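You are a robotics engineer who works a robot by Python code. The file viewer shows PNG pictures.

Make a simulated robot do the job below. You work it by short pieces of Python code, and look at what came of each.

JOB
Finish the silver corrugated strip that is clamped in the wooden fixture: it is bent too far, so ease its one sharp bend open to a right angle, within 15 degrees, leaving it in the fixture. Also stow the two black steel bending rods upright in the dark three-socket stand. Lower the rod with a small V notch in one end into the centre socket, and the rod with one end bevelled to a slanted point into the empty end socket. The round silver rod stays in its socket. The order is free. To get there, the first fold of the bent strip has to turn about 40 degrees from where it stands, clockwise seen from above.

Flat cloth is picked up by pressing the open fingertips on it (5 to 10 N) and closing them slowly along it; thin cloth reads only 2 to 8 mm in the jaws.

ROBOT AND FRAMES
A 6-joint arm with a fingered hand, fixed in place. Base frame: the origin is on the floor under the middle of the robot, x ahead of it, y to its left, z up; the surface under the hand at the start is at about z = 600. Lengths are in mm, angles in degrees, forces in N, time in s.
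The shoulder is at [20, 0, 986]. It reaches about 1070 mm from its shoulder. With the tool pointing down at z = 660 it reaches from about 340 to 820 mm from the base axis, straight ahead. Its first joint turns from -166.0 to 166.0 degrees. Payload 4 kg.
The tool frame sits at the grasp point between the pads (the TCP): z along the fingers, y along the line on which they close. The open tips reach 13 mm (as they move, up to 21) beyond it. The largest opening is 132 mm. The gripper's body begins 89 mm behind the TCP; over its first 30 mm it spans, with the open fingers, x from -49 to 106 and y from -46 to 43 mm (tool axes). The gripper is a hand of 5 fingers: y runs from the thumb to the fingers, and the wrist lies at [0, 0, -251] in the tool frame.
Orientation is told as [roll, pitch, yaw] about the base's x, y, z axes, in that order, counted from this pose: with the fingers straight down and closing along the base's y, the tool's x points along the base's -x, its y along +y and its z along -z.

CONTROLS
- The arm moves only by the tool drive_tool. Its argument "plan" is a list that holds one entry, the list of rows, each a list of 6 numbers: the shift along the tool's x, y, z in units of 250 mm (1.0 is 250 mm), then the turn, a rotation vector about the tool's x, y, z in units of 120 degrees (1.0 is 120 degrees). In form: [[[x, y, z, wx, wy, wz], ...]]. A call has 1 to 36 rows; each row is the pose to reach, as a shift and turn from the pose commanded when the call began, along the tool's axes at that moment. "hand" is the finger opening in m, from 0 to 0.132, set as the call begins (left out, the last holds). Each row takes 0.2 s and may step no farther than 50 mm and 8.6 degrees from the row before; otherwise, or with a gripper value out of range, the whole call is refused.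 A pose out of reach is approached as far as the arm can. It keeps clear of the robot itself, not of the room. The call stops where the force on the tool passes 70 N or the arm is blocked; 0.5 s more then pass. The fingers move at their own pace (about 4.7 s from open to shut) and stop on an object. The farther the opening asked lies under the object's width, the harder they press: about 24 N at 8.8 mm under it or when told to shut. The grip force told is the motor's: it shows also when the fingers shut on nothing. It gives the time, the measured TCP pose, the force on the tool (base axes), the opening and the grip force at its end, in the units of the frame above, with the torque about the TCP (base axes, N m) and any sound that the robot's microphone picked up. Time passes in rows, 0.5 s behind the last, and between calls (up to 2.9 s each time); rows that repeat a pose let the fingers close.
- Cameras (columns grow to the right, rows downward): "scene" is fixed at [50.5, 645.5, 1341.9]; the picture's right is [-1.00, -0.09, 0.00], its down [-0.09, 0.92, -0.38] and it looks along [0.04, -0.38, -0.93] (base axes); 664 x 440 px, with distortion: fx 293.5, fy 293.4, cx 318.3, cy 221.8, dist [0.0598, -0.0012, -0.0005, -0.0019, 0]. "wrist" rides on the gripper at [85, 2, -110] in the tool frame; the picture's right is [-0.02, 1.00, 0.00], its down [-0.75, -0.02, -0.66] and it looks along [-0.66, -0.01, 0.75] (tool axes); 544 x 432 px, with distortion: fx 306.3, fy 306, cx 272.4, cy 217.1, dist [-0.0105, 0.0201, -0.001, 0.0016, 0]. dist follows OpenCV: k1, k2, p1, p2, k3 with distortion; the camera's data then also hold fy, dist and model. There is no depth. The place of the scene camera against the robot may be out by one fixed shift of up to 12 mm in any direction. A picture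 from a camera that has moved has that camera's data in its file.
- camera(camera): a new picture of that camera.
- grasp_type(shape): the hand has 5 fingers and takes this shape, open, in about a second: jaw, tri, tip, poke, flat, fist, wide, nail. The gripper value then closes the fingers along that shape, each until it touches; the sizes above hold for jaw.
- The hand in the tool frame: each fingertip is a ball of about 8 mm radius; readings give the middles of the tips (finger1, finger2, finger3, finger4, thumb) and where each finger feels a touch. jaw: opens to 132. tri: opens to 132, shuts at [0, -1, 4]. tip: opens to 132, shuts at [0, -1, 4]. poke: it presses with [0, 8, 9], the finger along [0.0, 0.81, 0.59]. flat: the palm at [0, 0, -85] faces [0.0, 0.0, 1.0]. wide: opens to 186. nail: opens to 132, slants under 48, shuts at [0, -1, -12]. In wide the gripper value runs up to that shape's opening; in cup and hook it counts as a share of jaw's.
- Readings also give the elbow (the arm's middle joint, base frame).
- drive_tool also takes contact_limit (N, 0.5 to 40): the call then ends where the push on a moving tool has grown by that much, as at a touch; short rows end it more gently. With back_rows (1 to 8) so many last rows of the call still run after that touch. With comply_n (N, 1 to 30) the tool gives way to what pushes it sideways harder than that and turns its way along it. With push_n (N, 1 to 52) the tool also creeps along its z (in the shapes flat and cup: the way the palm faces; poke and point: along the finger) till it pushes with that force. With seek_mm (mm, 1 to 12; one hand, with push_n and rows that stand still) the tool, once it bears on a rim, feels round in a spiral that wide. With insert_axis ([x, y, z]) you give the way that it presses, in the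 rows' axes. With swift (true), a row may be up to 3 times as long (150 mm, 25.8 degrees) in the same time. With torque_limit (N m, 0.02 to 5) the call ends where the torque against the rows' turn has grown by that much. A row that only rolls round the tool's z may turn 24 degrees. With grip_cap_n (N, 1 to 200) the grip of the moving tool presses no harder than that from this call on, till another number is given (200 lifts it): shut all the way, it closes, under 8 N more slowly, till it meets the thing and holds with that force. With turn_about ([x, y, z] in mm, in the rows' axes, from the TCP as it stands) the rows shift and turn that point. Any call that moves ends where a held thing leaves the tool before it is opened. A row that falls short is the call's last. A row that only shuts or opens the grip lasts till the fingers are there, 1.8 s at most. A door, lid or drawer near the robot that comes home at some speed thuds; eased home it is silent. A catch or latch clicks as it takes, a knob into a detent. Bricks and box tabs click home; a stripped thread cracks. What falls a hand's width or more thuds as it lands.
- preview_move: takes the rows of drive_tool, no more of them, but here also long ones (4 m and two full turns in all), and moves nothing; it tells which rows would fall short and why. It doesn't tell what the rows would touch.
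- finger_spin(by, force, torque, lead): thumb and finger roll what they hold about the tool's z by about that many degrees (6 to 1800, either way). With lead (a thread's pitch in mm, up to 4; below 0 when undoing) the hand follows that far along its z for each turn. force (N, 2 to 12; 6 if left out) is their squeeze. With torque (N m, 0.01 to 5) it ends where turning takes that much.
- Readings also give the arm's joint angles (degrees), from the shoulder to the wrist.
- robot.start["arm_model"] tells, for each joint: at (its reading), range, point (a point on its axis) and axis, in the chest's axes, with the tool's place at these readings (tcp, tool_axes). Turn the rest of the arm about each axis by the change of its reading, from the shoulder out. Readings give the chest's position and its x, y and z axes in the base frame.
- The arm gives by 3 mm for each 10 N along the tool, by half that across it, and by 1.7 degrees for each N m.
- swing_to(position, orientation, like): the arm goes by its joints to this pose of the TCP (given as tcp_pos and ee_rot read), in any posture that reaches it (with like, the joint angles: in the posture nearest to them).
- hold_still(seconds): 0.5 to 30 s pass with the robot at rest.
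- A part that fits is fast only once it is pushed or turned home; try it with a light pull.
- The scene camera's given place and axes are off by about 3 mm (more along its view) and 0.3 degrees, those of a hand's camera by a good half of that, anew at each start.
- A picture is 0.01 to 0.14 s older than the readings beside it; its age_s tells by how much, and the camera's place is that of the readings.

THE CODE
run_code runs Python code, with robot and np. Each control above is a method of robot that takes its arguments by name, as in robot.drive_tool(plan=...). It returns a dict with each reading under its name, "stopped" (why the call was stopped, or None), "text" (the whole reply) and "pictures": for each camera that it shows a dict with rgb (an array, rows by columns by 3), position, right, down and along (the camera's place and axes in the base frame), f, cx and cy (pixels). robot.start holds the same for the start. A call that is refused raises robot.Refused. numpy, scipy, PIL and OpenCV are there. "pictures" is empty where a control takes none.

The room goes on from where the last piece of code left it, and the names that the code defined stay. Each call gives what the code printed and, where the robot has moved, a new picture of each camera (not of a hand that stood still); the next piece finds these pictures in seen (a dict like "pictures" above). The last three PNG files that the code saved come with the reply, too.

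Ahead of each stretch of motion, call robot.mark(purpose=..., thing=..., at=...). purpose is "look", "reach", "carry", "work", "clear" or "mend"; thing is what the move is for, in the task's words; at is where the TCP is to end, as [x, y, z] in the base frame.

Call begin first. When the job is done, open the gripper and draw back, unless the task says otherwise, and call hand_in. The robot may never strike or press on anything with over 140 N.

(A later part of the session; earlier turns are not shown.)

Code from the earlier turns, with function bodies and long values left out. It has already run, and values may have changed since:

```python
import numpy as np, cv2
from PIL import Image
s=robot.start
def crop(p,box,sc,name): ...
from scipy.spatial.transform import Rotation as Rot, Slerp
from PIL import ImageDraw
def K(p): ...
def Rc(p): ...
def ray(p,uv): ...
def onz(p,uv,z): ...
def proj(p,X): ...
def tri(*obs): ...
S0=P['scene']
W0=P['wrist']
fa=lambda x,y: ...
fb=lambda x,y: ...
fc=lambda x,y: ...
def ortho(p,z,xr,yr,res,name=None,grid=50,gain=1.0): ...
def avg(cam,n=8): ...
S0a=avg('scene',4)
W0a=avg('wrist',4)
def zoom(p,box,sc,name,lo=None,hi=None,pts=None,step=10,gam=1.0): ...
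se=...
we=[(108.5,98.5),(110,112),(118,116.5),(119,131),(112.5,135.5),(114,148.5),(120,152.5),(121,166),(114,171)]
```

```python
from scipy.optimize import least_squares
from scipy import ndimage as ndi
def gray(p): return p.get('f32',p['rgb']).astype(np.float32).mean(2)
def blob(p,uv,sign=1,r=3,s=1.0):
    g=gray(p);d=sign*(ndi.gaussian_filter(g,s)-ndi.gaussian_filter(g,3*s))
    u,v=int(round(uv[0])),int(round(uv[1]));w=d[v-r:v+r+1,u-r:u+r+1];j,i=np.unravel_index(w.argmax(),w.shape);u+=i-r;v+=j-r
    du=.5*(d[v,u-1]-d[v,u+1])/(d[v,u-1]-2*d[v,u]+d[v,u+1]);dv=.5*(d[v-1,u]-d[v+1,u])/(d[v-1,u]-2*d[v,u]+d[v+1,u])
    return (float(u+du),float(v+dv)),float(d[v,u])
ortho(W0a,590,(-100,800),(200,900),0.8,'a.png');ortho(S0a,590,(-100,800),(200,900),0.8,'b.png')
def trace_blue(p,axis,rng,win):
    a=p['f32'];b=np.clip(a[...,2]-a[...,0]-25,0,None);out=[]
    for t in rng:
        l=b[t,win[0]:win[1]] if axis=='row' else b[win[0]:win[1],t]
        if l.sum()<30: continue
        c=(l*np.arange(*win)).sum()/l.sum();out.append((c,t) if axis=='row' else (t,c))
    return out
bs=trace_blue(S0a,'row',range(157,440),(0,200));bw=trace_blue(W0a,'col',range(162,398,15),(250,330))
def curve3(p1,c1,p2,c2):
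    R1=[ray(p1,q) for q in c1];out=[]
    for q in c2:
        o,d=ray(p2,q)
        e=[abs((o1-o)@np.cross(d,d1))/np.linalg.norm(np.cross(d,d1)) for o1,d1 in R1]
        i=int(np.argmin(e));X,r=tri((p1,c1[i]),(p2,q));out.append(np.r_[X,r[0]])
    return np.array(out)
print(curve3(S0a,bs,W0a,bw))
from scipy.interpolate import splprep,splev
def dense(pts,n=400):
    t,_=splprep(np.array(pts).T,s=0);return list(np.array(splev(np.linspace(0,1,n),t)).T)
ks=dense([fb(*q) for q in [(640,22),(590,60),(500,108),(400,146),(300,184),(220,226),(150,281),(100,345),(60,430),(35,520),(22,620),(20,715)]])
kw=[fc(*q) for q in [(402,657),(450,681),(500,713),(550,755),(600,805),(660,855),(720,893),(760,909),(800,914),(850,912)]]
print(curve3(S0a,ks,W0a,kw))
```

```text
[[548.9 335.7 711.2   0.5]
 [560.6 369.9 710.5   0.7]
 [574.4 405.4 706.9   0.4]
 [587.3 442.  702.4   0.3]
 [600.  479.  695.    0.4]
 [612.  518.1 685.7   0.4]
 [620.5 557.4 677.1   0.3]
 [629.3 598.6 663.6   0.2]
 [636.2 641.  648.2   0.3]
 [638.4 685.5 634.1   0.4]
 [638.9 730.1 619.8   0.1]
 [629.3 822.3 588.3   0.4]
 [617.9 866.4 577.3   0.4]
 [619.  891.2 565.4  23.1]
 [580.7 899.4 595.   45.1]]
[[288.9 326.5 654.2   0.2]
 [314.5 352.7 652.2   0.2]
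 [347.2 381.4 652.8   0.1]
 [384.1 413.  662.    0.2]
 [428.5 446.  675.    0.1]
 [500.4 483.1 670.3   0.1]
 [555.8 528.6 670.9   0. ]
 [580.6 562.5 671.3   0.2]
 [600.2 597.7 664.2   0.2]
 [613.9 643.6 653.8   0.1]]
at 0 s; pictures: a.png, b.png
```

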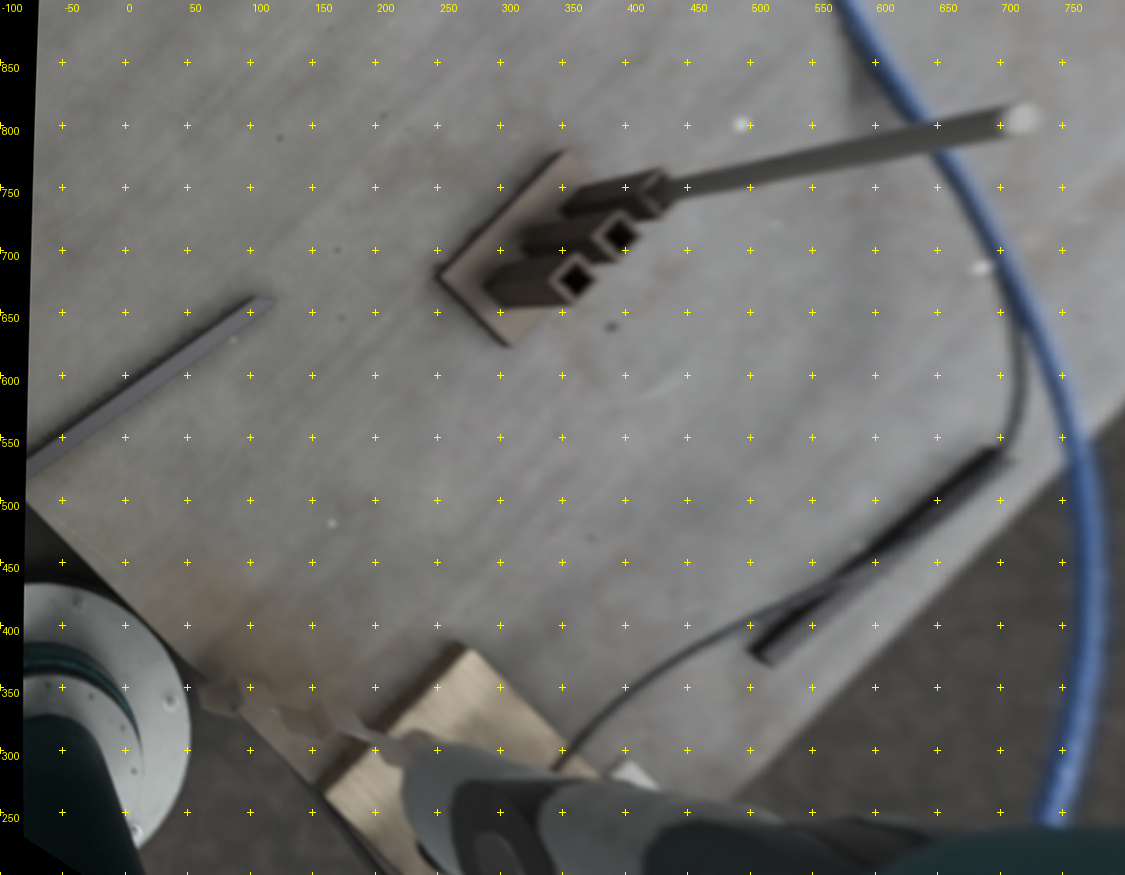

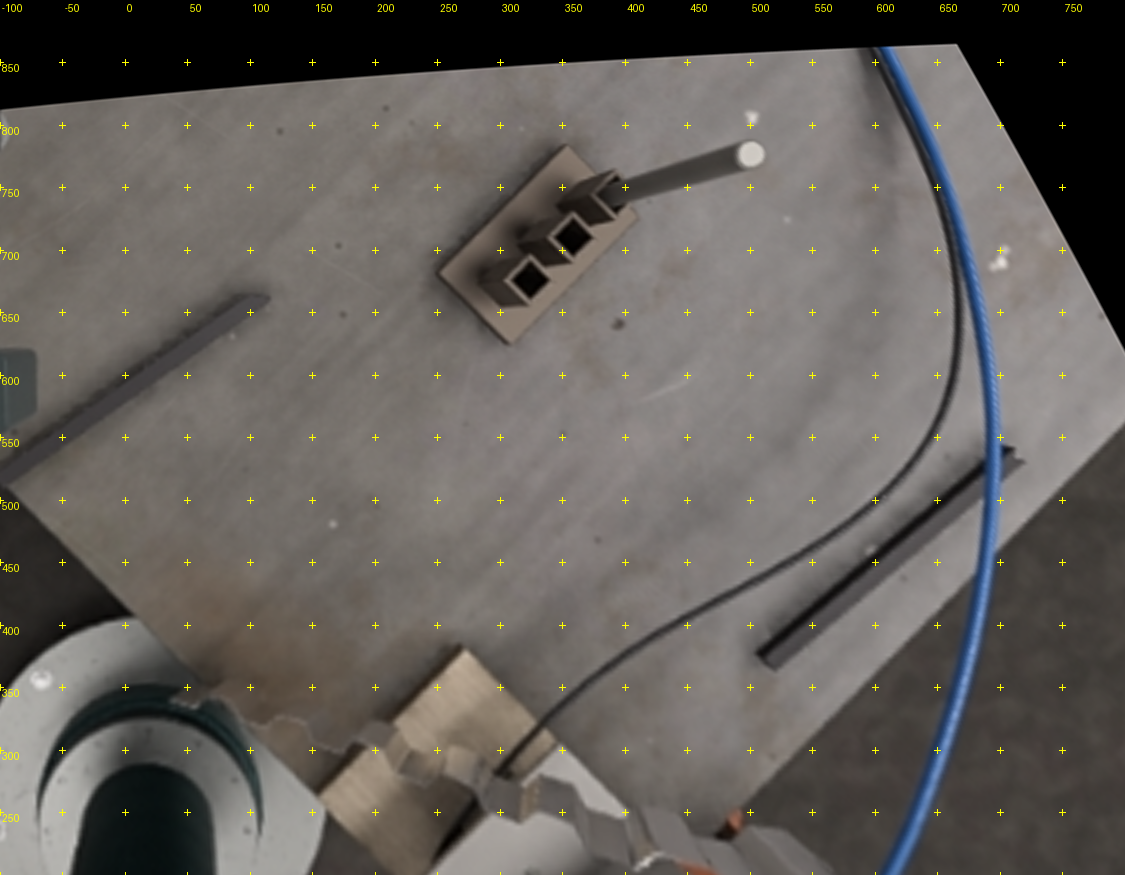

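```python
fo=lambda x,y:np.array([-100+.8*x,900-.8*y,590])
pairs=[((332,524),(332,524),1),((232,336),(234,339),1),((343,315),(341,317),-1),((338,245),(337,249),-1),((279,131),(279,138),-1),((386,108),(383,116),-1),((618,324),(612,327),-1),((752,118),(741,124),1),((999,263),(981,268),1),((597,539),(591,538),-1),((787,219),(776,224),1)]
M0=[]
for a,b,sg in pairs:
    ua,ca=blob(S0a,proj(S0a,fo(*a))[0],sg,2);ub,cb=blob(W0a,proj(W0a,fo(*b))[0],sg,2)
    M0.append((ua,ub,sg));print(np.array(ua),np.array(ub),round(ca,1),round(cb,1),*tri((S0,ua),(W0,ub)))
def adj(p,t,r,local=False):
    q=dict(p);R=Rc(p)
    if local: q['position']=p['position']+R@t;R=R@Rot.from_rotvec(np.radians(r)).as_matrix()
    else: q['position']=p['position']+t;R=Rot.from_rotvec(np.radians(r)).as_matrix()@R
    q['right'],q['down'],q['along']=R.T;return q
def res(x):
    S=adj(S0,x[:3],x[3:6]);W=adj(W0,x[6:9],x[9:12],True);z=x[12];r=[]
    for a,b,_ in M0: r+=list((proj(W,onz(S,a,z))[0]-b)/.3)
    return np.r_[r,x[:3]/6,x[3:6]/.3,x[6:9]/2,x[9:12]/.2,(z-600)/5]
o=least_squares(res,np.r_[np.zeros(12),600]);print(np.round(o.x,2).tolist(),o.fun)
xS=o.x.copy();S1=adj(S0a,xS[:3],xS[3:6]);W1=adj(W0a,xS[6:9],xS[9:12],True)
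print(curve3(S1,bs,W1,bw[:12]));print(curve3(S1,ks,W1,kw))
for a,b in zip(se,we): print(*tri((S1,a),(W1,b)))
for n,a,b in [('rodtop',fb(225,606),fc(1001,912)),('sockE',fb(509,469),fc(888,662)),('sockC',fb(451,516),fc(930,692)),('screw',fa(470,148),fc(38,922))]: print(n,*tri((S1,a),(W1,b)))
AM=s['arm_model'];CH=np.array(s['chest position'])
def fk(q,full=False):
    R=np.eye(3);t=np.zeros(3);pts=[]
    for i in range(7):
        p=np.array(AM['point'][i]);pts.append(R@p+t+CH)
        if i==2: continue
        a=np.array(AM['axis'][i]);a=a/np.linalg.norm(a)
        Ri=Rot.from_rotvec(a*np.radians(q[i]-AM['at'][i])).as_matrix()
        t=R@(p-Ri@p)+t;R=R@Ri
    out=(R@np.array(AM['tcp'])+t+CH,R@np.array(AM['tool_axes']).T)
    return out+(np.array(pts),) if full else out
R0=np.diag([-1.,1,-1])
def Ree(e): return Rot.from_euler('xyz',e,degrees=True).as_matrix()@R0
def eeR(R): return Rot.from_matrix(R@R0).as_euler('xyz',degrees=True)
IDX=[0,1,3,4,5,6];LO=np.array(AM['range'])[IDX,0];HI=np.array(AM['range'])[IDX,1]
def ik(p,R,q0):
    def f(x):
        q=np.zeros(7);q[IDX]=x;pp,RR=fk(q)
        return np.r_[pp-p,300*Rot.from_matrix(RR@R.T).as_rotvec()]
    o=least_squares(f,np.clip(np.array(q0,float)[IDX],LO+.01,HI-.01),bounds=(LO,HI));q=np.zeros(7);q[IDX]=o.x
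    return q,float(np.linalg.norm(o.fun))
def Rtool(az,pitch=0,roll=0):
    # tool x toward azimuth az with fingers down; pitch lifts the fingers toward az (90 = level, x up)
    return Rot.from_euler('z',az,degrees=True).as_matrix()@np.diag([1.,-1,-1])@Rot.from_euler('y',pitch,degrees=True).as_matrix()@Rot.from_euler('x',roll,degrees=True).as_matrix()
print(Rtool(45,90))
for az in (45,55,66):
  for z in (730,800,860):
    print(az,z,*ik([330,703,z],Rtool(az,90),[-70,50,0,90,0,-50,0]),*ik([298,672,z],Rtool(az,90),[-70,50,0,90,0,-50,0]))
zoom(S0a,(280,280,400,360),10,'a.png');zoom(W0a,(185,0,310,135),8,'b.png');zoom(S0a,(150,315,240,410),11,'c.png')
```

```text
[279.9 269.3] [201.4 149.7] 15.3 15.3 [166.  481.1 588.5] [0.3, 0.3]
[304.2 334.7] [273.8 109.3] 10.1 8.2 [ 85.3 629.7 592.6] [1.5, 1.5]
[265.9 339.1] [283.3 151.5] 10.0 6.0 [174.5 647.1 587. ] [1.4, 1.4]
[263.2 365.9] [310.7 149.4] 9.5 6.6 [171.3 702.6 586.2] [1.7, 1.7]
[277.3 416.7] [359.4 126.8] 11.4 8.0 [124.6 793.2 587.2] [2.6, 2.6]
[236.1 423.3] [361.4 164.4] 11.4 7.2 [210.3 812.3 583.1] [2.6, 2.6]
[173.1 327.6] [280.2 229.7] 26.1 18.2 [401.3 639.9 577. ] [1.1, 1.1]
[ 97.6 408.1] [340.8 256.7] 38.1 26.3 [511.5 807.7 573.7] [1.7, 1.7]
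[ 28.5 341.3] [295.9 298.1] 39.0 31.1 [725.7 690.6 561.1] [1.8, 1.8]
[199.5 257.2] [211.2 225.9] 7.5 5.8 [383.  466.1 578.9] [0.5, 0.5]
[100.7 363.2] [310.1 263.6] 10.1 4.4 [541.4 724.8 571.4] [1.6, 1.6]
[4.11, -2.71, -12.31, 0.01, 0.2, 0.04, 0.29, 0.76, -1.58, -0.24, 0.0, 0.01, 597.99] [-0.4 -0.1  0.7 -0.3  0.1  0.1 -0.3  0.3  0.1  0.   0.2  0.1  0.1 -0.  -1.2 -0.7  1.3  1.3 -0.6 -0.3  0.2 -0.1  0.7 -0.5 -2.1  0.   0.7  0.1  0.1  0.4 -0.8
 -1.2  0.   0.1 -0.4]
[[521.3 348.5 733.8   0.6]
 [534.1 381.9 732.1   0.6]
 [546.7 415.9 729.1   0.6]
 [558.4 450.8 725.2   0.4]
 [570.1 486.1 718.6   0. ]
 [580.9 523.3 710.2   0.4]
 [588.7 560.7 702.2   0.5]
 [596.5 600.7 689.8   0.3]
 [602.8 640.9 675.4   0.2]
 [604.6 683.  662.2   0.2]
 [603.4 725.8 649.7   0.4]
 [594.4 812.9 619.7   0. ]]
[[279.4 335.5 670.4   0.5]
 [303.3 361.4 669.6   0.2]
 [333.8 389.8 671.6   0.3]
 [368.2 420.9 681.9   0.1]
 [409.4 453.1 696.    0. ]
 [476.1 489.2 693.7   0.1]
 [529.7 532.9 694.1   0. ]
 [552.4 565.3 695.4   0.1]
 [570.2 598.8 689.3   0.3]
 [583.  643.1 679.7   0.1]]
[ 40.4 367.3 653.8] [0.3, 0.3]
[ 57.  368.2 666.4] [0.1, 0.1]
[ 67.6 374.1 659.1] [0.3, 0.3]
[ 83.  378.4 679.8] [0.0, 0.0]
[ 91.7 363.7 677.4] [0.1, 0.1]
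[105.3 368.1 695.9] [0.1, 0.1]
[114.3 373.8 693.2] [0.2, 0.2]
[130.6 375.8 708.6] [0.2, 0.2]
[134.7 366.  717. ] [0.3, 0.3]
rodtop [349.9 729.5 831.4] [0.1, 0.1]
sockE [293.2 669.3 668.3] [0.3, 0.3]
sockC [323.7 700.1 667.3] [0.4, 0.4]
screw [281.7 213.7 873.6] [0.6, 0.6]
[[ 0.   0.7  0.7]
 [ 0.  -0.7  0.7]
 [ 1.   0.  -0. ]]
45 730 [ -65.5   84.1    0.    93.7  -84.  -108.4    4.9] 33.2190476227028 [ -68.6   82.1    0.    99.1  -84.  -113.     6. ] 9.160280998042875
45 800 [ -65.5   76.2    0.   100.7  -84.  -108.2    4.6] 37.058017773081154 [ -68.4   73.9    0.   106.5  -84.  -112.5    5.7] 14.313663764066836
45 860 [ -65.2   69.8    0.   105.7  -84.  -107.6    4.2] 44.88117000146332 [ -68.    67.4    0.   111.6  -84.  -111.6    5.2] 23.135432692635742
55 730 [-61.7  83.    0.   95.5 -84.  -95.9   5.8] 17.211905224952638 [ -64.6   79.2    0.   103.9  -72.2 -100.    18.1] 4.1604572750889316e-13
55 800 [-61.6  74.9   0.  102.7 -84.  -95.6   5.7] 22.153428746238173 [-64.2  72.    0.  109.5 -81.  -99.3   9.2] 5.86410748238367e-13
55 860 [-61.3  68.5   0.  107.7 -84.  -95.    5.6] 31.066912453151765 [-63.8  65.7   0.  114.  -84.  -98.5   5.9] 7.8494427994737626
66 730 [-65.6  72.7   0.  102.4  -4.8 -85.1  85.2] 6.155580342296394e-12 [-66.3  72.1   0.  109.4 -11.8 -91.6  78.2] 1.6311963375208637e-11
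66 800 [-61.7  65.4   0.  107.1 -30.  -81.4  60.3] 2.7639658395483477e-13 [-65.5  63.4   0.  114.9 -16.7 -88.3  73.4] 2.792337458294266e-13
66 860 [-67.6  56.8   0.  111.1   7.6 -77.8  97.4] 2.6691808364946586e-13 [-62.6  57.2   0.  117.9 -35.1 -84.   55. ] 1.5883674707413298e-13
at 0 s; pictures: a.png, b.png, c.png
```

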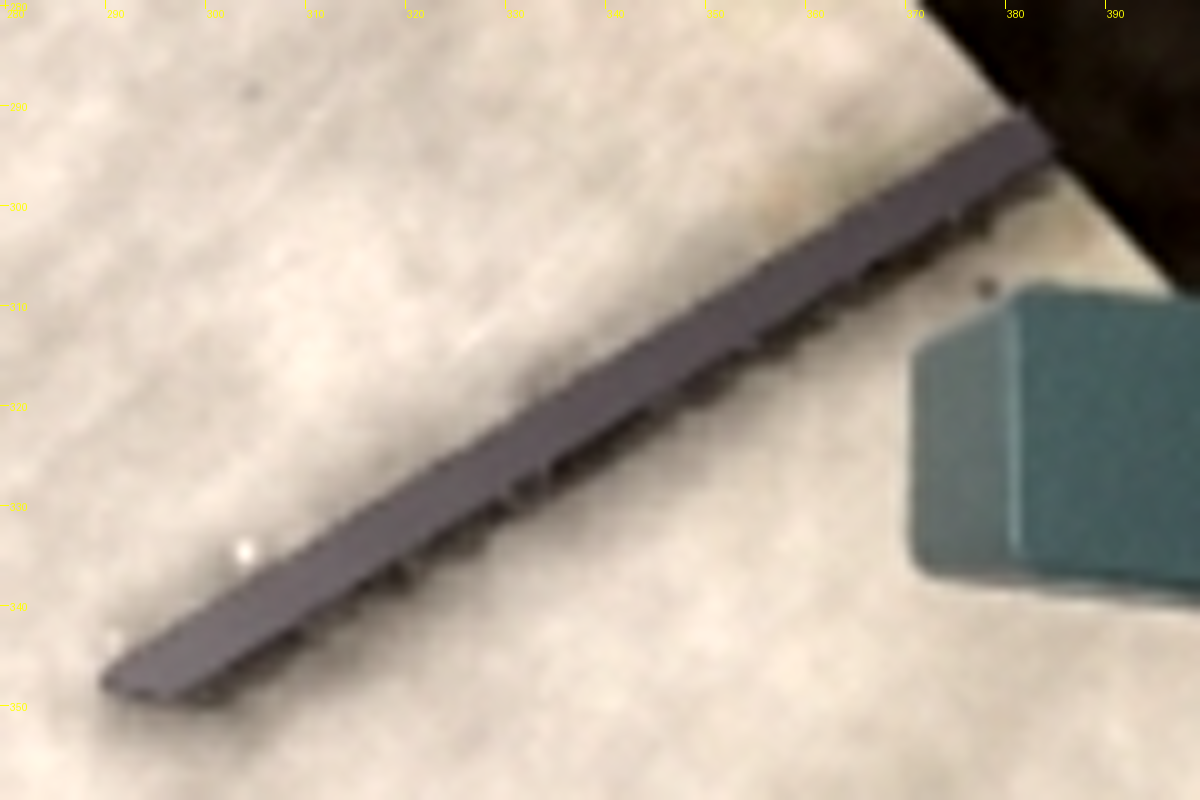

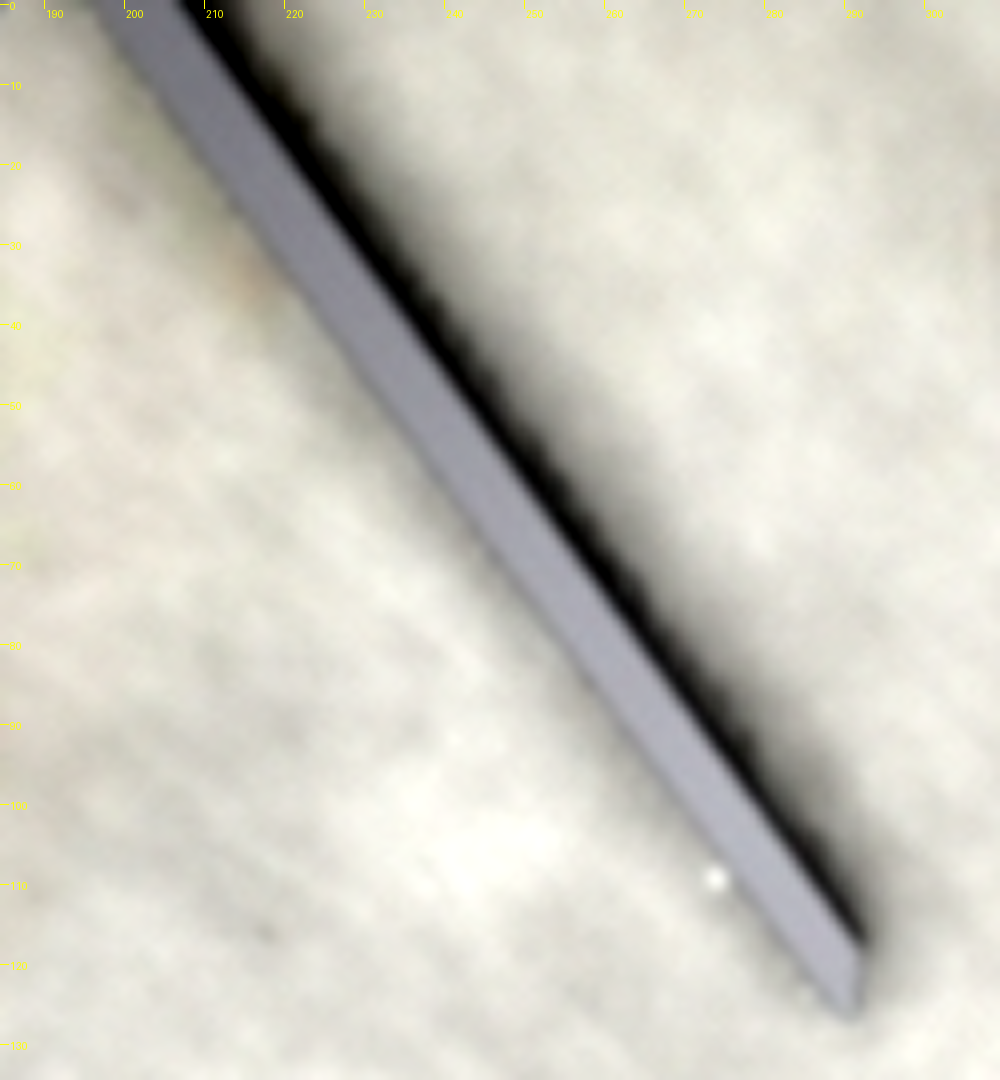

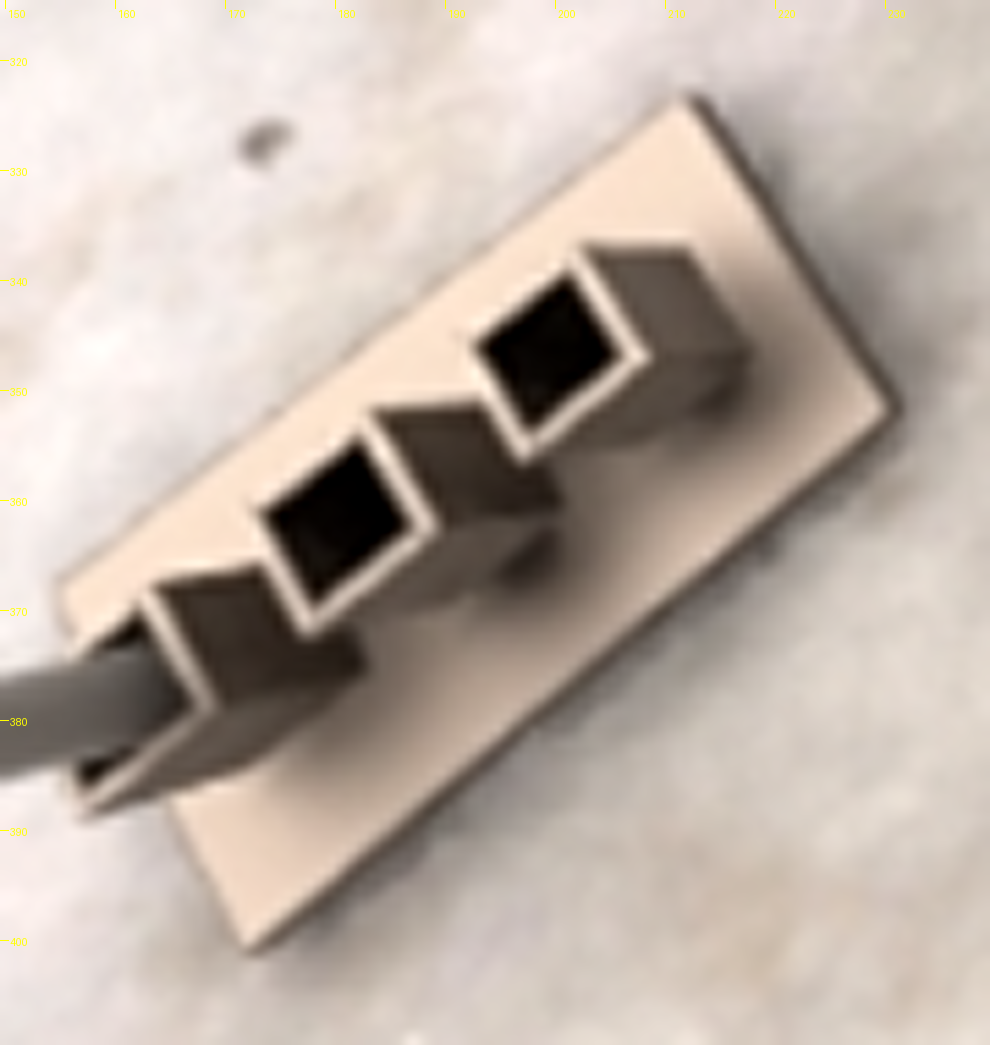

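```python
zt=610
print('bevel',[onz(S1,q,zt) for q in [(381.5,290.5),(385,294.5),(289.5,347.7),(296.5,349.3)]])
print('notch',[onz(S1,q,zt) for q in [(156.7,215.7),(159.3,219.2),(53,270.3),(55,274.3)]])
print('sockE',[onz(S1,q,668) for q in [(201.3,339),(206,346.5),(197.3,353.7),(192.5,346.2)]])
print('sockC',[onz(S1,q,668) for q in [(182,354),(186.8,361.7),(177.6,369.3),(173,361.3)]])
def jac(q):
    p,R=fk(q);J=[]
    for i in IDX:
        d=np.array(q,float);d[i]+=.01;pp,RR=fk(d)
        J.append(np.r_[(pp-p)/300,Rot.from_matrix(RR@R.T).as_rotvec()]/np.radians(.01))
    return np.array(J).T
def sols(p,R):
    out=[]
    for j5 in (-70,0,70):
        for j6 in (-50,-100):
            q,e=ik(p,R,[-np.degrees(np.arctan2(p[1],p[0])),60,0,100,j5,j6,90+j5])
            if e<.5 and not any(np.abs(q-o).max()<1 for o in out): out.append(q)
    return out
for nm,xy in (('C',(324,700)),('E',(293,669))):
  for az in (0,10,20,30,40,45,50,55,58,62,70,75,80,90,100,110,120,135):
    for z in (785,865):
        print(nm,az,z,[(q[IDX].round().astype(int).tolist(),round(np.linalg.svd(jac(q))[1][-1],3)) for q in sols(np.r_[xy,z],Rtool(az,90))])
```

```text
bevel [array([-88.6, 513.6, 610. ]), array([-97. , 522.2, 610. ]), array([114.9, 658.6, 610. ]), array([ 99. , 660.4, 610. ])]
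notch [array([501.6, 373.8, 610. ]), array([492.2, 382.8, 610. ]), array([692. , 534.1, 610. ]), array([683.5, 543. , 610. ])]
sockE [array([292.4, 656.3, 668. ]), array([279.4, 669.2, 668. ]), array([293.2, 683.4, 668. ]), array([306.4, 670.7, 668. ])]
sockC [array([323.1, 686.2, 668. ]), array([309.8, 699. , 668. ]), array([323.7, 713.2, 668. ]), array([336.8, 700.2, 668. ])]
C 0 785 []
C 0 865 []
C 10 785 []
C 10 865 []
C 20 785 [([-91, 80, 75, 82, -17, 154], np.float64(0.364))]
C 20 865 [([-91, 71, 81, 81, -16, 151], np.float64(0.391))]
C 30 785 [([-90, 77, 86, 80, -29, 160], np.float64(0.422))]
C 30 865 [([-90, 67, 92, 78, -28, 157], np.float64(0.429))]
C 40 785 [([-87, 75, 94, 80, -42, 165], np.float64(0.367))]
C 40 865 [([-87, 65, 100, 77, -41, 160], np.float64(0.35))]
C 45 785 [([-85, 75, 97, 80, -49, 167], np.float64(0.312))]
C 45 865 [([-85, 65, 103, 76, -48, 161], np.float64(0.293))]
C 50 785 [([-83, 75, 99, 81, -56, 169], np.float64(0.253))]
C 50 865 [([-83, 64, 105, 74, -55, 161], np.float64(0.233))]
C 55 785 [([-81, 75, 101, 81, -63, 170], np.float64(0.192))]
C 55 865 [([-81, 63, 107, 71, -62, 159], np.float64(0.173))]
C 58 785 [([-80, 74, 102, 80, -68, 169], np.float64(0.155))]
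C 58 865 [([-79, 62, 108, 68, -67, 156], np.float64(0.136))]
C 62 785 [([-78, 74, 103, 78, -74, 167], np.float64(0.105))]
C 62 865 [([-77, 61, 110, 59, -73, 147], np.float64(0.084))]
C 70 785 [([-56, 74, 103, -76, -75, 14], np.float64(0.09))]
C 70 865 [([-57, 60, 110, -53, -74, 38], np.float64(0.069))]
C 75 785 [([-53, 74, 102, -80, -68, 11], np.float64(0.154))]
C 75 865 [([-54, 62, 108, -68, -67, 24], np.float64(0.134))]
C 80 785 [([-51, 75, 100, -81, -61, 11], np.float64(0.215))]
C 80 865 [([-51, 64, 107, -73, -60, 20], np.float64(0.196))]
C 90 785 [([-47, 75, 96, -80, -46, 13], np.float64(0.333))]
C 90 865 [([-47, 65, 102, -76, -46, 19], np.float64(0.315))]
C 100 785 [([-44, 76, 89, -80, -33, 18], np.float64(0.42))]
C 100 865 [([-44, 67, 95, -78, -32, 22], np.float64(0.415))]
C 110 785 [([-42, 79, 79, -81, -20, 24], np.float64(0.388))]
C 110 865 [([-42, 69, 85, -80, -20, 27], np.float64(0.412))]
C 120 785 []
C 120 865 [([-41, 74, 72, -84, -9, 35], np.float64(0.332))]
C 135 785 []
C 135 865 []
E 0 785 []
E 0 865 []
E 10 785 []
E 10 865 []
E 20 785 []
E 20 865 []
E 30 785 []
E 30 865 [([-93, 66, 100, 83, -26, 165], np.float64(0.422))]
E 40 785 []
E 40 865 [([-90, 65, 107, 84, -39, 170], np.float64(0.335))]
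E 45 785 []
E 45 865 []
E 50 785 []
E 50 865 []
E 55 785 [([-65, 73, 110, -76, -100, 15], np.float64(0.111))]
E 55 865 []
E 58 785 [([-64, 71, 111, -67, -96, 24], np.float64(0.091))]
E 58 865 []
E 62 785 [([-64, 68, 113, -47, -92, 43], np.float64(0.075))]
E 62 865 [([-61, 63, 116, -80, -89, 10], np.float64(0.04))]
E 70 785 [([-70, 65, 115, 19, -90, 109], np.float64(0.073))]
E 70 865 [([-74, 57, 119, 43, -85, 133], np.float64(0.027))]
E 75 785 [([-72, 69, 113, 54, -93, 144], np.float64(0.079))]
E 75 865 []
E 80 785 [([-71, 73, 110, 74, -99, 164], np.float64(0.106))]
E 80 865 []
E 90 785 []
E 90 865 []
E 100 785 []
E 100 865 [([-44, 66, 104, -83, -33, 12], np.float64(0.379))]
E 110 785 []
E 110 865 [([-42, 67, 96, -83, -21, 18], np.float64(0.432))]
E 120 785 []
E 120 865 []
E 135 785 []
E 135 865 []
at 0 s; pictures: none, as the robot has not moved
```

```python
LO0,HI0=LO.copy(),HI.copy()
LO=LO0-20;HI=HI0+20
for pit in (90,87,85,80,75,65):
  for az in (25,35,45,55):
    o_=[]
    for z in (740,795,870):
        q,e=ik(np.r_[293,669,z],Rtool(az,pit),[-88,70,0,100,78,-40,160]);o_.append((q[IDX].round().astype(int).tolist(),round(e,1)))
    print(pit,az,o_)
LO,HI=LO0.copy(),HI0.copy()
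A=np.array([497,378.3,606]);B=np.array([687.7,538.5,606]);u=(B-A)/np.linalg.norm(B-A);azN=np.degrees(np.arctan2(u[1],u[0]));print(azN,np.linalg.norm(B-A))
for s0 in (150,170,185,200):
    print(s0,[(lambda q,e:(q[IDX].round().astype(int).tolist(),round(e,1)))(*ik(np.r_[(A+u*s0)[:2],z],Rtool(azN),[-40,70,0,50,0,60,90])) for z in (615,700,800,900)])
t_=np.array([-u[1],u[0],0])
H=curve3(S1,bs,W1,bw[:12])[:,:3];Kc=curve3(S1,ks,W1,kw)[:,:3]
print(np.c_[(H-A)@u,(H-A)@t_,H[:,2]-600]);print(np.c_[(Kc-A)@u,(Kc-A)@t_,Kc[:,2]-600])
zoom(S0a,(360,200,664,440),4,'a.png',0,160,step=20)
```

```text
90 25 [([-94, 83, 84, 85, -20, 166], 0.0), ([-94, 76, 90, 85, -20, 165], 0.0), ([-94, 67, 95, 83, -20, 161], 0.0)]
90 35 [([-92, 81, 93, 86, -33, 173], 0.0), ([-92, 74, 99, 86, -33, 172], 0.0), ([-92, 65, 104, 83, -32, 167], 0.0)]
90 45 [([-89, 81, 99, 91, -46, 181], 0.0), ([-89, 74, 105, 89, -46, 179], 0.0), ([-89, 64, 110, 84, -46, 172], 0.0)]
90 55 [([-84, 83, 102, 99, -60, 190], 0.0), ([-85, 75, 108, 96, -60, 187], 0.0), ([-85, 64, 114, 88, -60, 178], 0.0)]
87 25 [([-94, 80, 87, 82, -20, 165], 0.0), ([-94, 74, 92, 81, -20, 163], 0.0), ([-94, 65, 97, 80, -19, 159], 0.0)]
87 35 [([-92, 79, 95, 83, -33, 171], 0.0), ([-92, 72, 100, 82, -32, 169], 0.0), ([-92, 63, 105, 79, -32, 164], 0.0)]
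87 45 [([-89, 79, 101, 86, -46, 177], 0.0), ([-89, 72, 106, 84, -46, 174], 0.0), ([-89, 62, 112, 79, -45, 167], 0.0)]
87 55 [([-85, 80, 105, 92, -60, 184], 0.0), ([-85, 72, 110, 88, -60, 180], 0.0), ([-84, 61, 116, 78, -60, 168], 0.0)]
85 25 [([-94, 79, 88, 80, -19, 164], 0.0), ([-94, 72, 93, 79, -19, 162], 0.0), ([-94, 63, 97, 78, -18, 158], 0.0)]
85 35 [([-92, 78, 96, 80, -32, 170], 0.0), ([-92, 71, 101, 79, -32, 167], 0.0), ([-92, 61, 106, 76, -31, 162], 0.0)]
85 45 [([-89, 77, 102, 82, -46, 174], 0.0), ([-89, 70, 107, 80, -46, 171], 0.0), ([-88, 60, 112, 75, -45, 163], 0.0)]
85 55 [([-85, 78, 106, 87, -61, 179], 0.0), ([-84, 70, 111, 82, -60, 174], 0.0), ([-84, 59, 116, 72, -59, 162], 0.0)]
80 25 [([-93, 75, 91, 74, -18, 162], 0.0), ([-93, 69, 95, 74, -17, 159], 0.0), ([-93, 60, 99, 72, -16, 154], 0.0)]
80 35 [([-91, 74, 99, 74, -31, 165], 0.0), ([-91, 67, 103, 72, -31, 162], 0.0), ([-91, 58, 107, 69, -29, 156], 0.0)]
80 45 [([-88, 73, 105, 74, -45, 167], 0.0), ([-88, 66, 109, 71, -45, 163], 0.0), ([-88, 56, 113, 65, -43, 154], 0.0)]
80 55 [([-84, 73, 109, 73, -60, 166], 0.0), ([-84, 65, 114, 67, -59, 159], 0.0), ([-83, 53, 118, 56, -57, 146], 0.0)]
75 25 [([-93, 72, 93, 69, -17, 159], 0.0), ([-93, 66, 96, 68, -16, 156], 0.0), ([-93, 57, 99, 67, -14, 150], 0.0)]
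75 35 [([-90, 70, 101, 67, -30, 160], 0.0), ([-90, 63, 104, 65, -29, 156], 0.0), ([-90, 54, 107, 62, -26, 150], 0.0)]
75 45 [([-87, 69, 107, 64, -44, 159], 0.0), ([-87, 62, 110, 61, -43, 154], 0.0), ([-86, 52, 113, 56, -39, 146], 0.0)]
75 55 [([-83, 68, 111, 58, -58, 151], 0.0), ([-82, 60, 115, 52, -56, 145], 0.0), ([-81, 49, 118, 43, -52, 134], 0.0)]
65 25 [([-91, 66, 95, 58, -13, 152], 0.0), ([-90, 60, 98, 57, -11, 149], 0.0), ([-90, 52, 99, 56, -7, 143], 0.0)]
65 35 [([-88, 64, 103, 53, -25, 149], 0.0), ([-88, 57, 105, 52, -23, 146], 0.0), ([-88, 48, 107, 50, -19, 140], 0.0)]
65 45 [([-84, 62, 108, 47, -38, 143], 0.0), ([-84, 55, 111, 44, -35, 138], 0.0), ([-84, 46, 112, 41, -30, 132], 0.0)]
65 55 [([-79, 60, 112, 35, -49, 128], 0.0), ([-79, 53, 115, 31, -46, 124], 0.0), ([-78, 43, 116, 27, -39, 118], 0.0)]
40.0323730652965 249.05929012988054
150 [([-39, 76, 51, 0, 52, 89], 0.0), ([-39, 69, 55, 0, 57, 89], 0.0), ([-39, 61, 54, 0, 65, 89], 0.0), ([-39, 57, 48, 0, 76, 89], 0.0)]
170 [([-39, 80, 42, 0, 58, 89], 0.0), ([-39, 72, 46, 0, 62, 89], 0.0), ([-39, 65, 45, 0, 69, 89], 0.0), ([-39, 62, 37, 0, 81, 89], 0.0)]
185 [([-39, 84, 33, 0, 63, 89], 0.0), ([-39, 76, 38, 0, 66, 89], 0.0), ([-39, 69, 37, 0, 74, 89], 0.0), ([-39, 67, 25, 0, 88, 89], 0.0)]
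200 [([-39, 93, 12, 0, 75, 89], 0.9), ([-39, 81, 26, 0, 73, 89], 0.0), ([-39, 75, 24, 0, 81, 89], 0.0), ([-39, 73, 12, 0, 94, 89], 7.2)]
[[ -0.5 -38.4 133.8]
 [ 30.7 -21.1 132.1]
 [ 62.2  -3.1 129.1]
 [ 93.6  16.  125.2]
 [125.3  35.5 118.6]
 [157.5  57.  110.2]
 [187.5  80.6 102.2]
 [219.2 106.3  89.8]
 [249.9 133.   75.4]
 [278.4 164.1  62.2]
 [305.  197.7  49.7]
 [354.1 270.1  19.7]]
[[-194.2  107.2   70.4]
 [-159.2  111.7   69.6]
 [-117.6  113.7   71.6]
 [ -71.2  115.5   81.9]
 [ -19.   113.6   96. ]
 [  55.4   98.3   93.7]
 [ 124.5   97.4   94.1]
 [ 162.7  107.6   95.4]
 [ 197.9  121.7   89.3]
 [ 236.2  147.5   79.7]]
at 0 s; pictures: a.png
```

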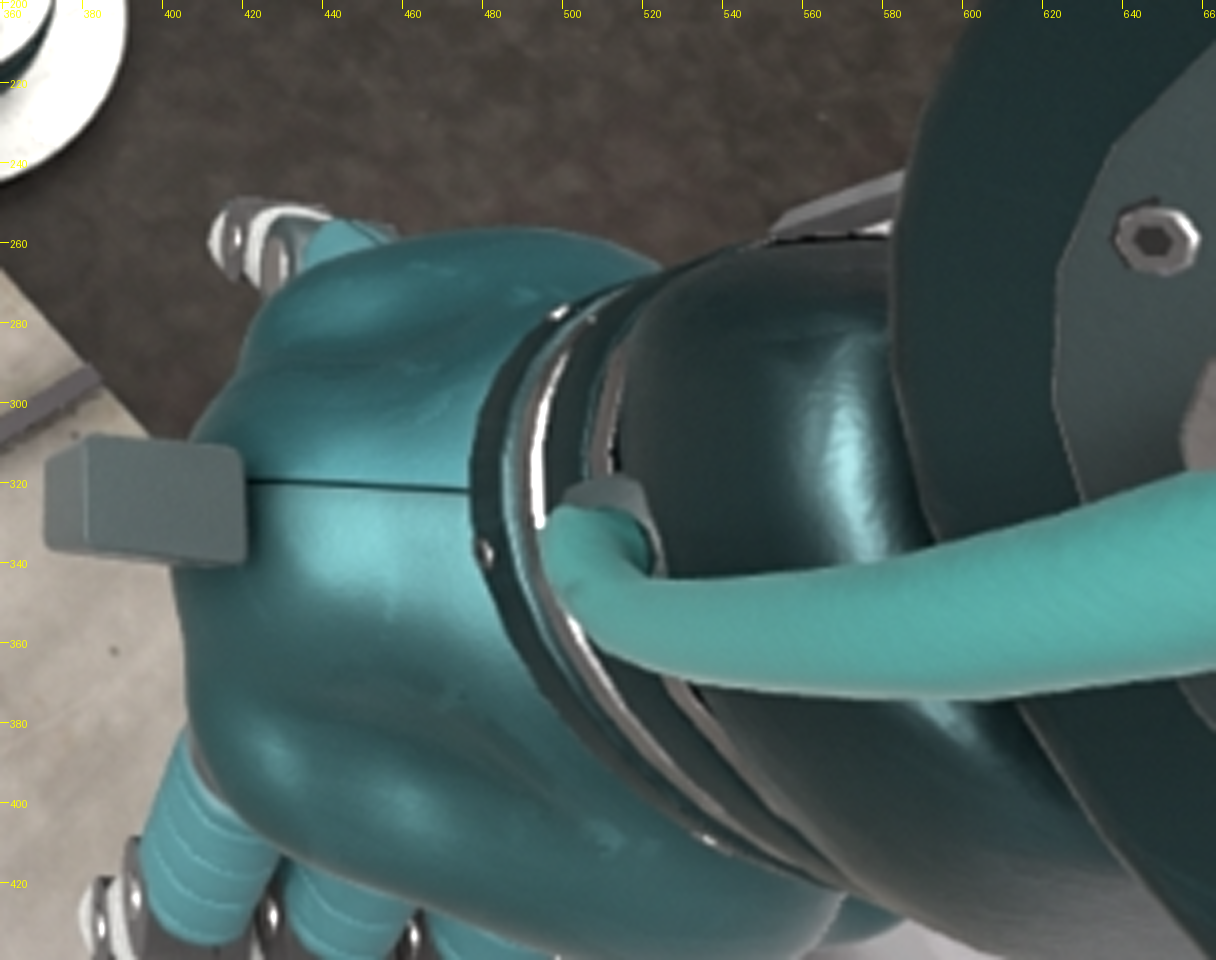

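```python
from scipy.interpolate import BSpline
CMD=[np.array(s['tcp_pos'],float),Ree(s['ee_rot'])];LAST=s;VIEWS={'start':W0a};POSES={'start':s}
def bsp(ctrl,k=2):
    c=np.array(ctrl,float);n=len(c);k=min(k,n-1)
    return BSpline(np.r_[np.zeros(k),np.linspace(0,1,n-k+1),np.ones(k)],c,k)
def timed(f,v=40,w=7,ramp=3):
    us=np.linspace(0,1,400);ps=[f(x) for x in us]
    ds=[max(np.linalg.norm(b[0]-a[0])/v,np.degrees(Rot.from_matrix(a[1].T@b[1]).magnitude())/w)+1e-9 for a,b in zip(ps,ps[1:])]
    S=np.r_[0,np.cumsum(ds)];n=1
    while True:
        i=np.arange(n);sp=np.minimum(1,np.minimum(i+.6,n-i-.4)/ramp)
        if sp.sum()>=S[-1]: break
        n+=1
    return [f(x) for x in np.interp(np.cumsum(sp)/sp.sum()*S[-1],S,us)]
def path(ctrl,v=40,w=7,ramp=3,k=2):
    b=bsp(ctrl,k)
    def f(x):
        c=b(min(x,1.0));return c[:3],Rtool(*c[3:])
    return timed(f,v,w,ramp)
def rows(poses):
    p0,R0_=CMD
    return [np.r_[R0_.T@(p-p0)/250,np.degrees(Rot.from_matrix(R0_.T@R).as_rotvec())/120].tolist() for p,R in poses]
def check(poses,q=None,every=1):
    q=np.array(LAST['joint angles'] if q is None else q,float)
    for i,(p,R) in enumerate(poses):
        q2,e=ik(p,R,q)
        if i%every==0 or i==len(poses)-1 or e>.3: print(i,p,q2[IDX].round(),'dq',round(np.abs(q2-q).max(),1),'e',round(e,1),'wrist',(p-251*R[:,2]).round())
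        q=q2
    return q
def show(r):
    print(r['text'])
def go(poses,quiet=False,**kw):
    global LAST
    r=robot.drive_tool(plan=[rows(poses)],**kw);LAST=r
    if r['stopped']: CMD[:]=[np.array(r['tcp_pos'],float),Ree(r['ee_rot'])]
    else: CMD[:]=[poses[-1][0].copy(),poses[-1][1].copy()]
    if not quiet: show(r)
    print('stopped',r['stopped'],'err',np.array(r['tcp_pos'])-poses[-1][0],np.degrees(Rot.from_matrix(Ree(r['ee_rot'])@poses[-1][1].T).as_rotvec()),list(r['pictures']))
    return r
def view(name,n=3):
    VIEWS[name]=avg('wrist',n);POSES[name]=LAST;return VIEWS[name]
G=A+u*183
c0=np.r_[CMD[0],180,0,0];c1=np.r_[G[0],G[1],790,azN,0,0]
ps=path([c0,[300,640,1020,115,0,0],[600,520,930,50,0,0],c1],v=45,w=8)
print(len(ps));check(ps,every=2);print(robot.preview_move(plan=[rows(ps)])['text'])
robot.mark(purpose='reach',thing='rod with a small V notch',at=c1[:3].tolist())
r=go(ps,hand=0.045);W=view('aboveN');Sc=avg('scene',3)
zoom(W,(0,0,544,432),2,'a.png',0,220,step=50)
```

```text
22
0 [ -38.9  628.7 1030.1] [-95.  32.  74.   0.  73.   7.] dq 0.9 e 0.0 wrist [ -39.  629. 1281.]
2 [  19.2  630.  1028. ] [-90.  32.  75.   0.  73.  13.] dq 3.5 e 0.0 wrist [  19.  630. 1279.]
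4 [ 101.6  630.  1023.8] [-83.  33.  74.  -0.  73.  21.] dq 4.1 e 0.0 wrist [ 102.  630. 1275.]
6 [ 182.9  627.2 1018. ] [-75.  35.  72.   0.  73.  29.] dq 4.3 e 0.0 wrist [ 183.  627. 1269.]
8 [ 263.   620.9 1009.9] [-69.  38.  68.  -0.  74.  38.] dq 4.4 e 0.0 wrist [ 263.  621. 1261.]
10 [341.3 609.7 999. ] [-62.  42.  62.   0.  76.  47.] dq 4.6 e 0.0 wrist [ 341.  610. 1250.]
12 [417.1 591.6 983.9] [-56.  46.  56.   0.  78.  57.] dq 4.8 e 0.0 wrist [ 417.  592. 1235.]
14 [489.4 564.  960.7] [-50.  50.  51.   0.  78.  66.] dq 4.9 e 0.0 wrist [ 489.  564. 1212.]
16 [558.6 534.9 918.4] [-45.  56.  46.   0.  78.  76.] dq 4.9 e 0.0 wrist [ 559.  535. 1169.]
18 [611.7 510.1 853.7] [-41.  63.  41.  -0.  76.  84.] dq 3.8 e 0.0 wrist [ 612.  510. 1105.]
20 [634.8 497.5 798.3] [-39.  68.  39.   0.  73.  88.] dq 1.8 e 0.0 wrist [ 635.  497. 1049.]
21 [637.1 496.  790. ] [-39.  69.  39.   0.  72.  89.] dq 0.7 e 0.0 wrist [ 637.  496. 1041.]
every row is in reach
fingertips at the last pose, as now bent (base frame): [[711.0, 463.0, 785.0], [693.0, 448.0, 785.0], [675.0, 433.0, 785.0], [657.0, 418.0, 785.0], [588.0, 555.0, 787.0]]
time_s: 4.9
tcp_pos: [638.1, 495.9, 790.2]
ee_rot: [0.1, 0.0, -139.9]
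force: [-0.6, 0.2, 0.1]
ft_torque: [-0.01, 0.0, 0.01]
opening: 43.8
gripper_force: 0.1
shape: jaw
fingertips: [[34.1, 30.1, 5.0], [12.1, 30.3, 5.1], [-11.8, 30.1, 5.1], [-34.4, 29.6, 4.7], [0.5, -32.1, 2.8]]
joint angles: [-38.9, 69.3, 0.0, 37.7, 0.5, 72.9, 88.3]
elbow: [363.7, 276.6, 1106.2]
joints allow a turn about the tool's z of: [80.0, -260.0]
chest position: [0.5, -0.3, 985.3]
chest axes: [[1.0, 0.0, 0.0], [0.0, 1.0, 0.0], [0.0, 0.0, 1.0]]
stopped None err [ 1.  -0.1  0.2] [-0.1 -0.1  0.1] []
at 5 s; pictures: scene, wrist, a.png
```

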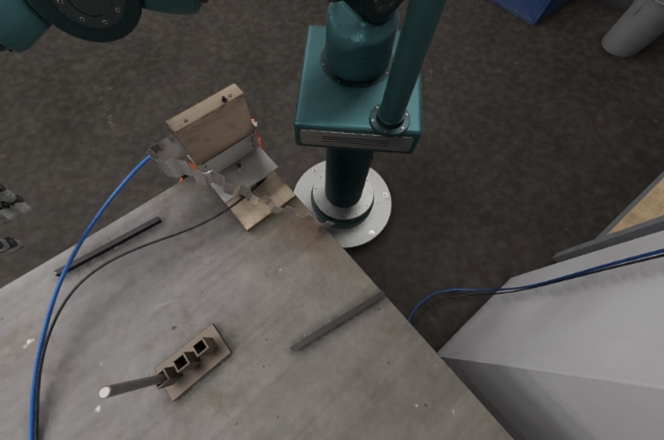

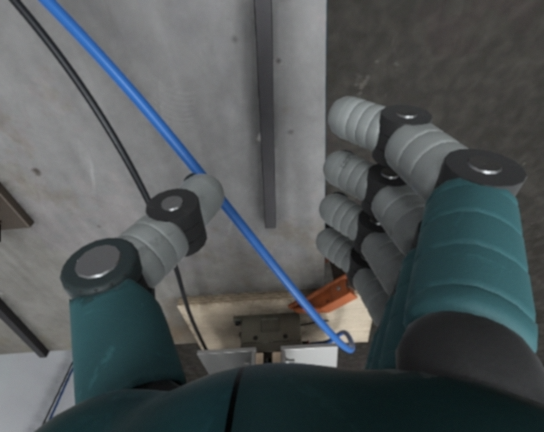

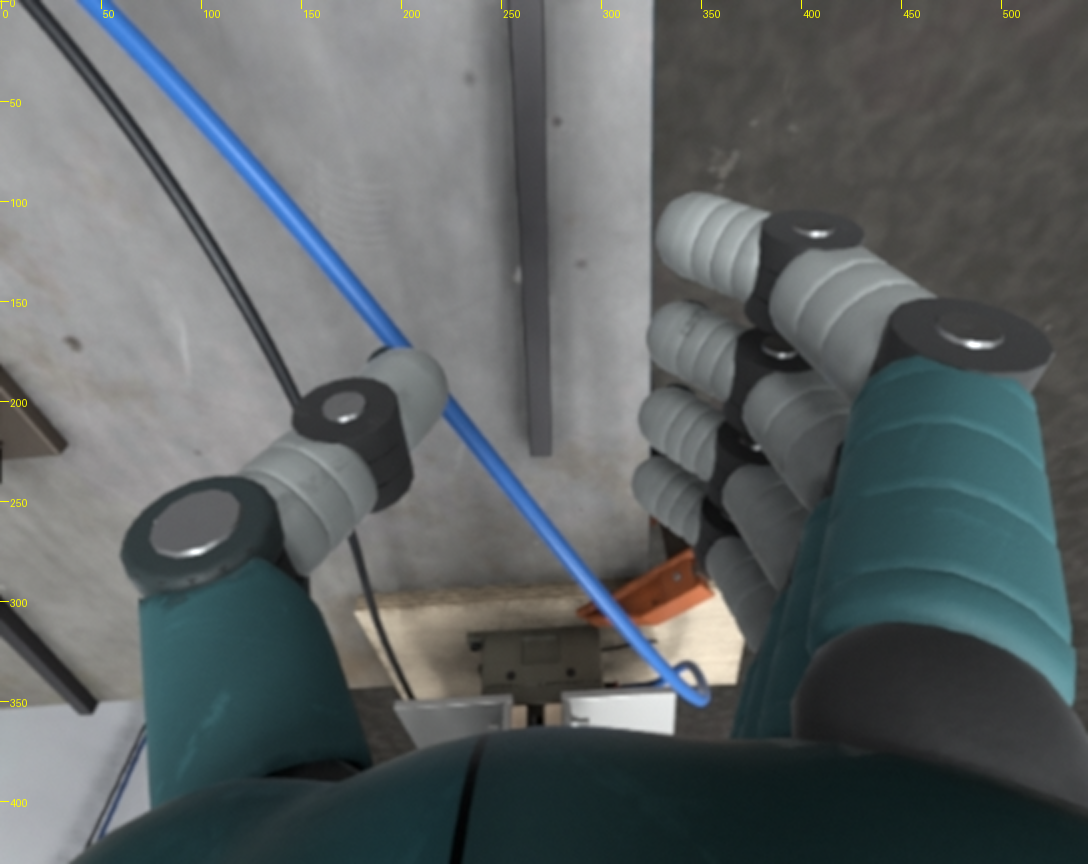

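```python
SC0=Sc
W2=VIEWS['aboveN']
for uv in [(35.5,171),(234,38),(278,60),(290,131),(258,136.5)]:
    X=onz(W2,uv,600);print(uv,X,proj(S1,X),proj(W1,X))
zoom(W2,(0,130,120,370),5,'a.png');zoom(W2,(220,0,330,240),5,'b.png');zoom(SC0,(40,200,180,300),8,'c.png',90,160)
for nm in ('start','aboveN'):
    r_=POSES[nm];R=Ree(r_['ee_rot']);p=VIEWS[nm];print(R.T@(p['position']-r_['tcp_pos']),np.round(R.T@Rc(p),4).T.tolist())
```

```text
(35.5, 171) [384.2 639.7 600. ] [[173.9 328. ]] [[280.6 229.4]]
(234, 38) [637.9 538.4 600. ] [[ 79.3 274.8]] [[247.2 291.1]]
(278, 60) [648.2 498.  600. ] [[ 82.  258.1]] [[234.1 293.3]]
(290, 131) [603.9 445.  600. ] [[108.9 239.3]] [[214.5 284.6]]
(258, 136.5) [578.2 467.2 600. ] [[116.1 248.5]] [[220.8 279.1]]
[  85.5    1.6 -109.6] [[-0.0214, 0.9998, -0.0007], [-0.7531, -0.0166, -0.6576], [-0.6575, -0.0135, 0.7533]]
[  83.6    0.9 -108.6] [[-0.0201, 0.9998, -0.0009], [-0.7529, -0.0157, -0.658], [-0.6579, -0.0125, 0.753]]
at 5 s; pictures: a.png, b.png, c.png
```

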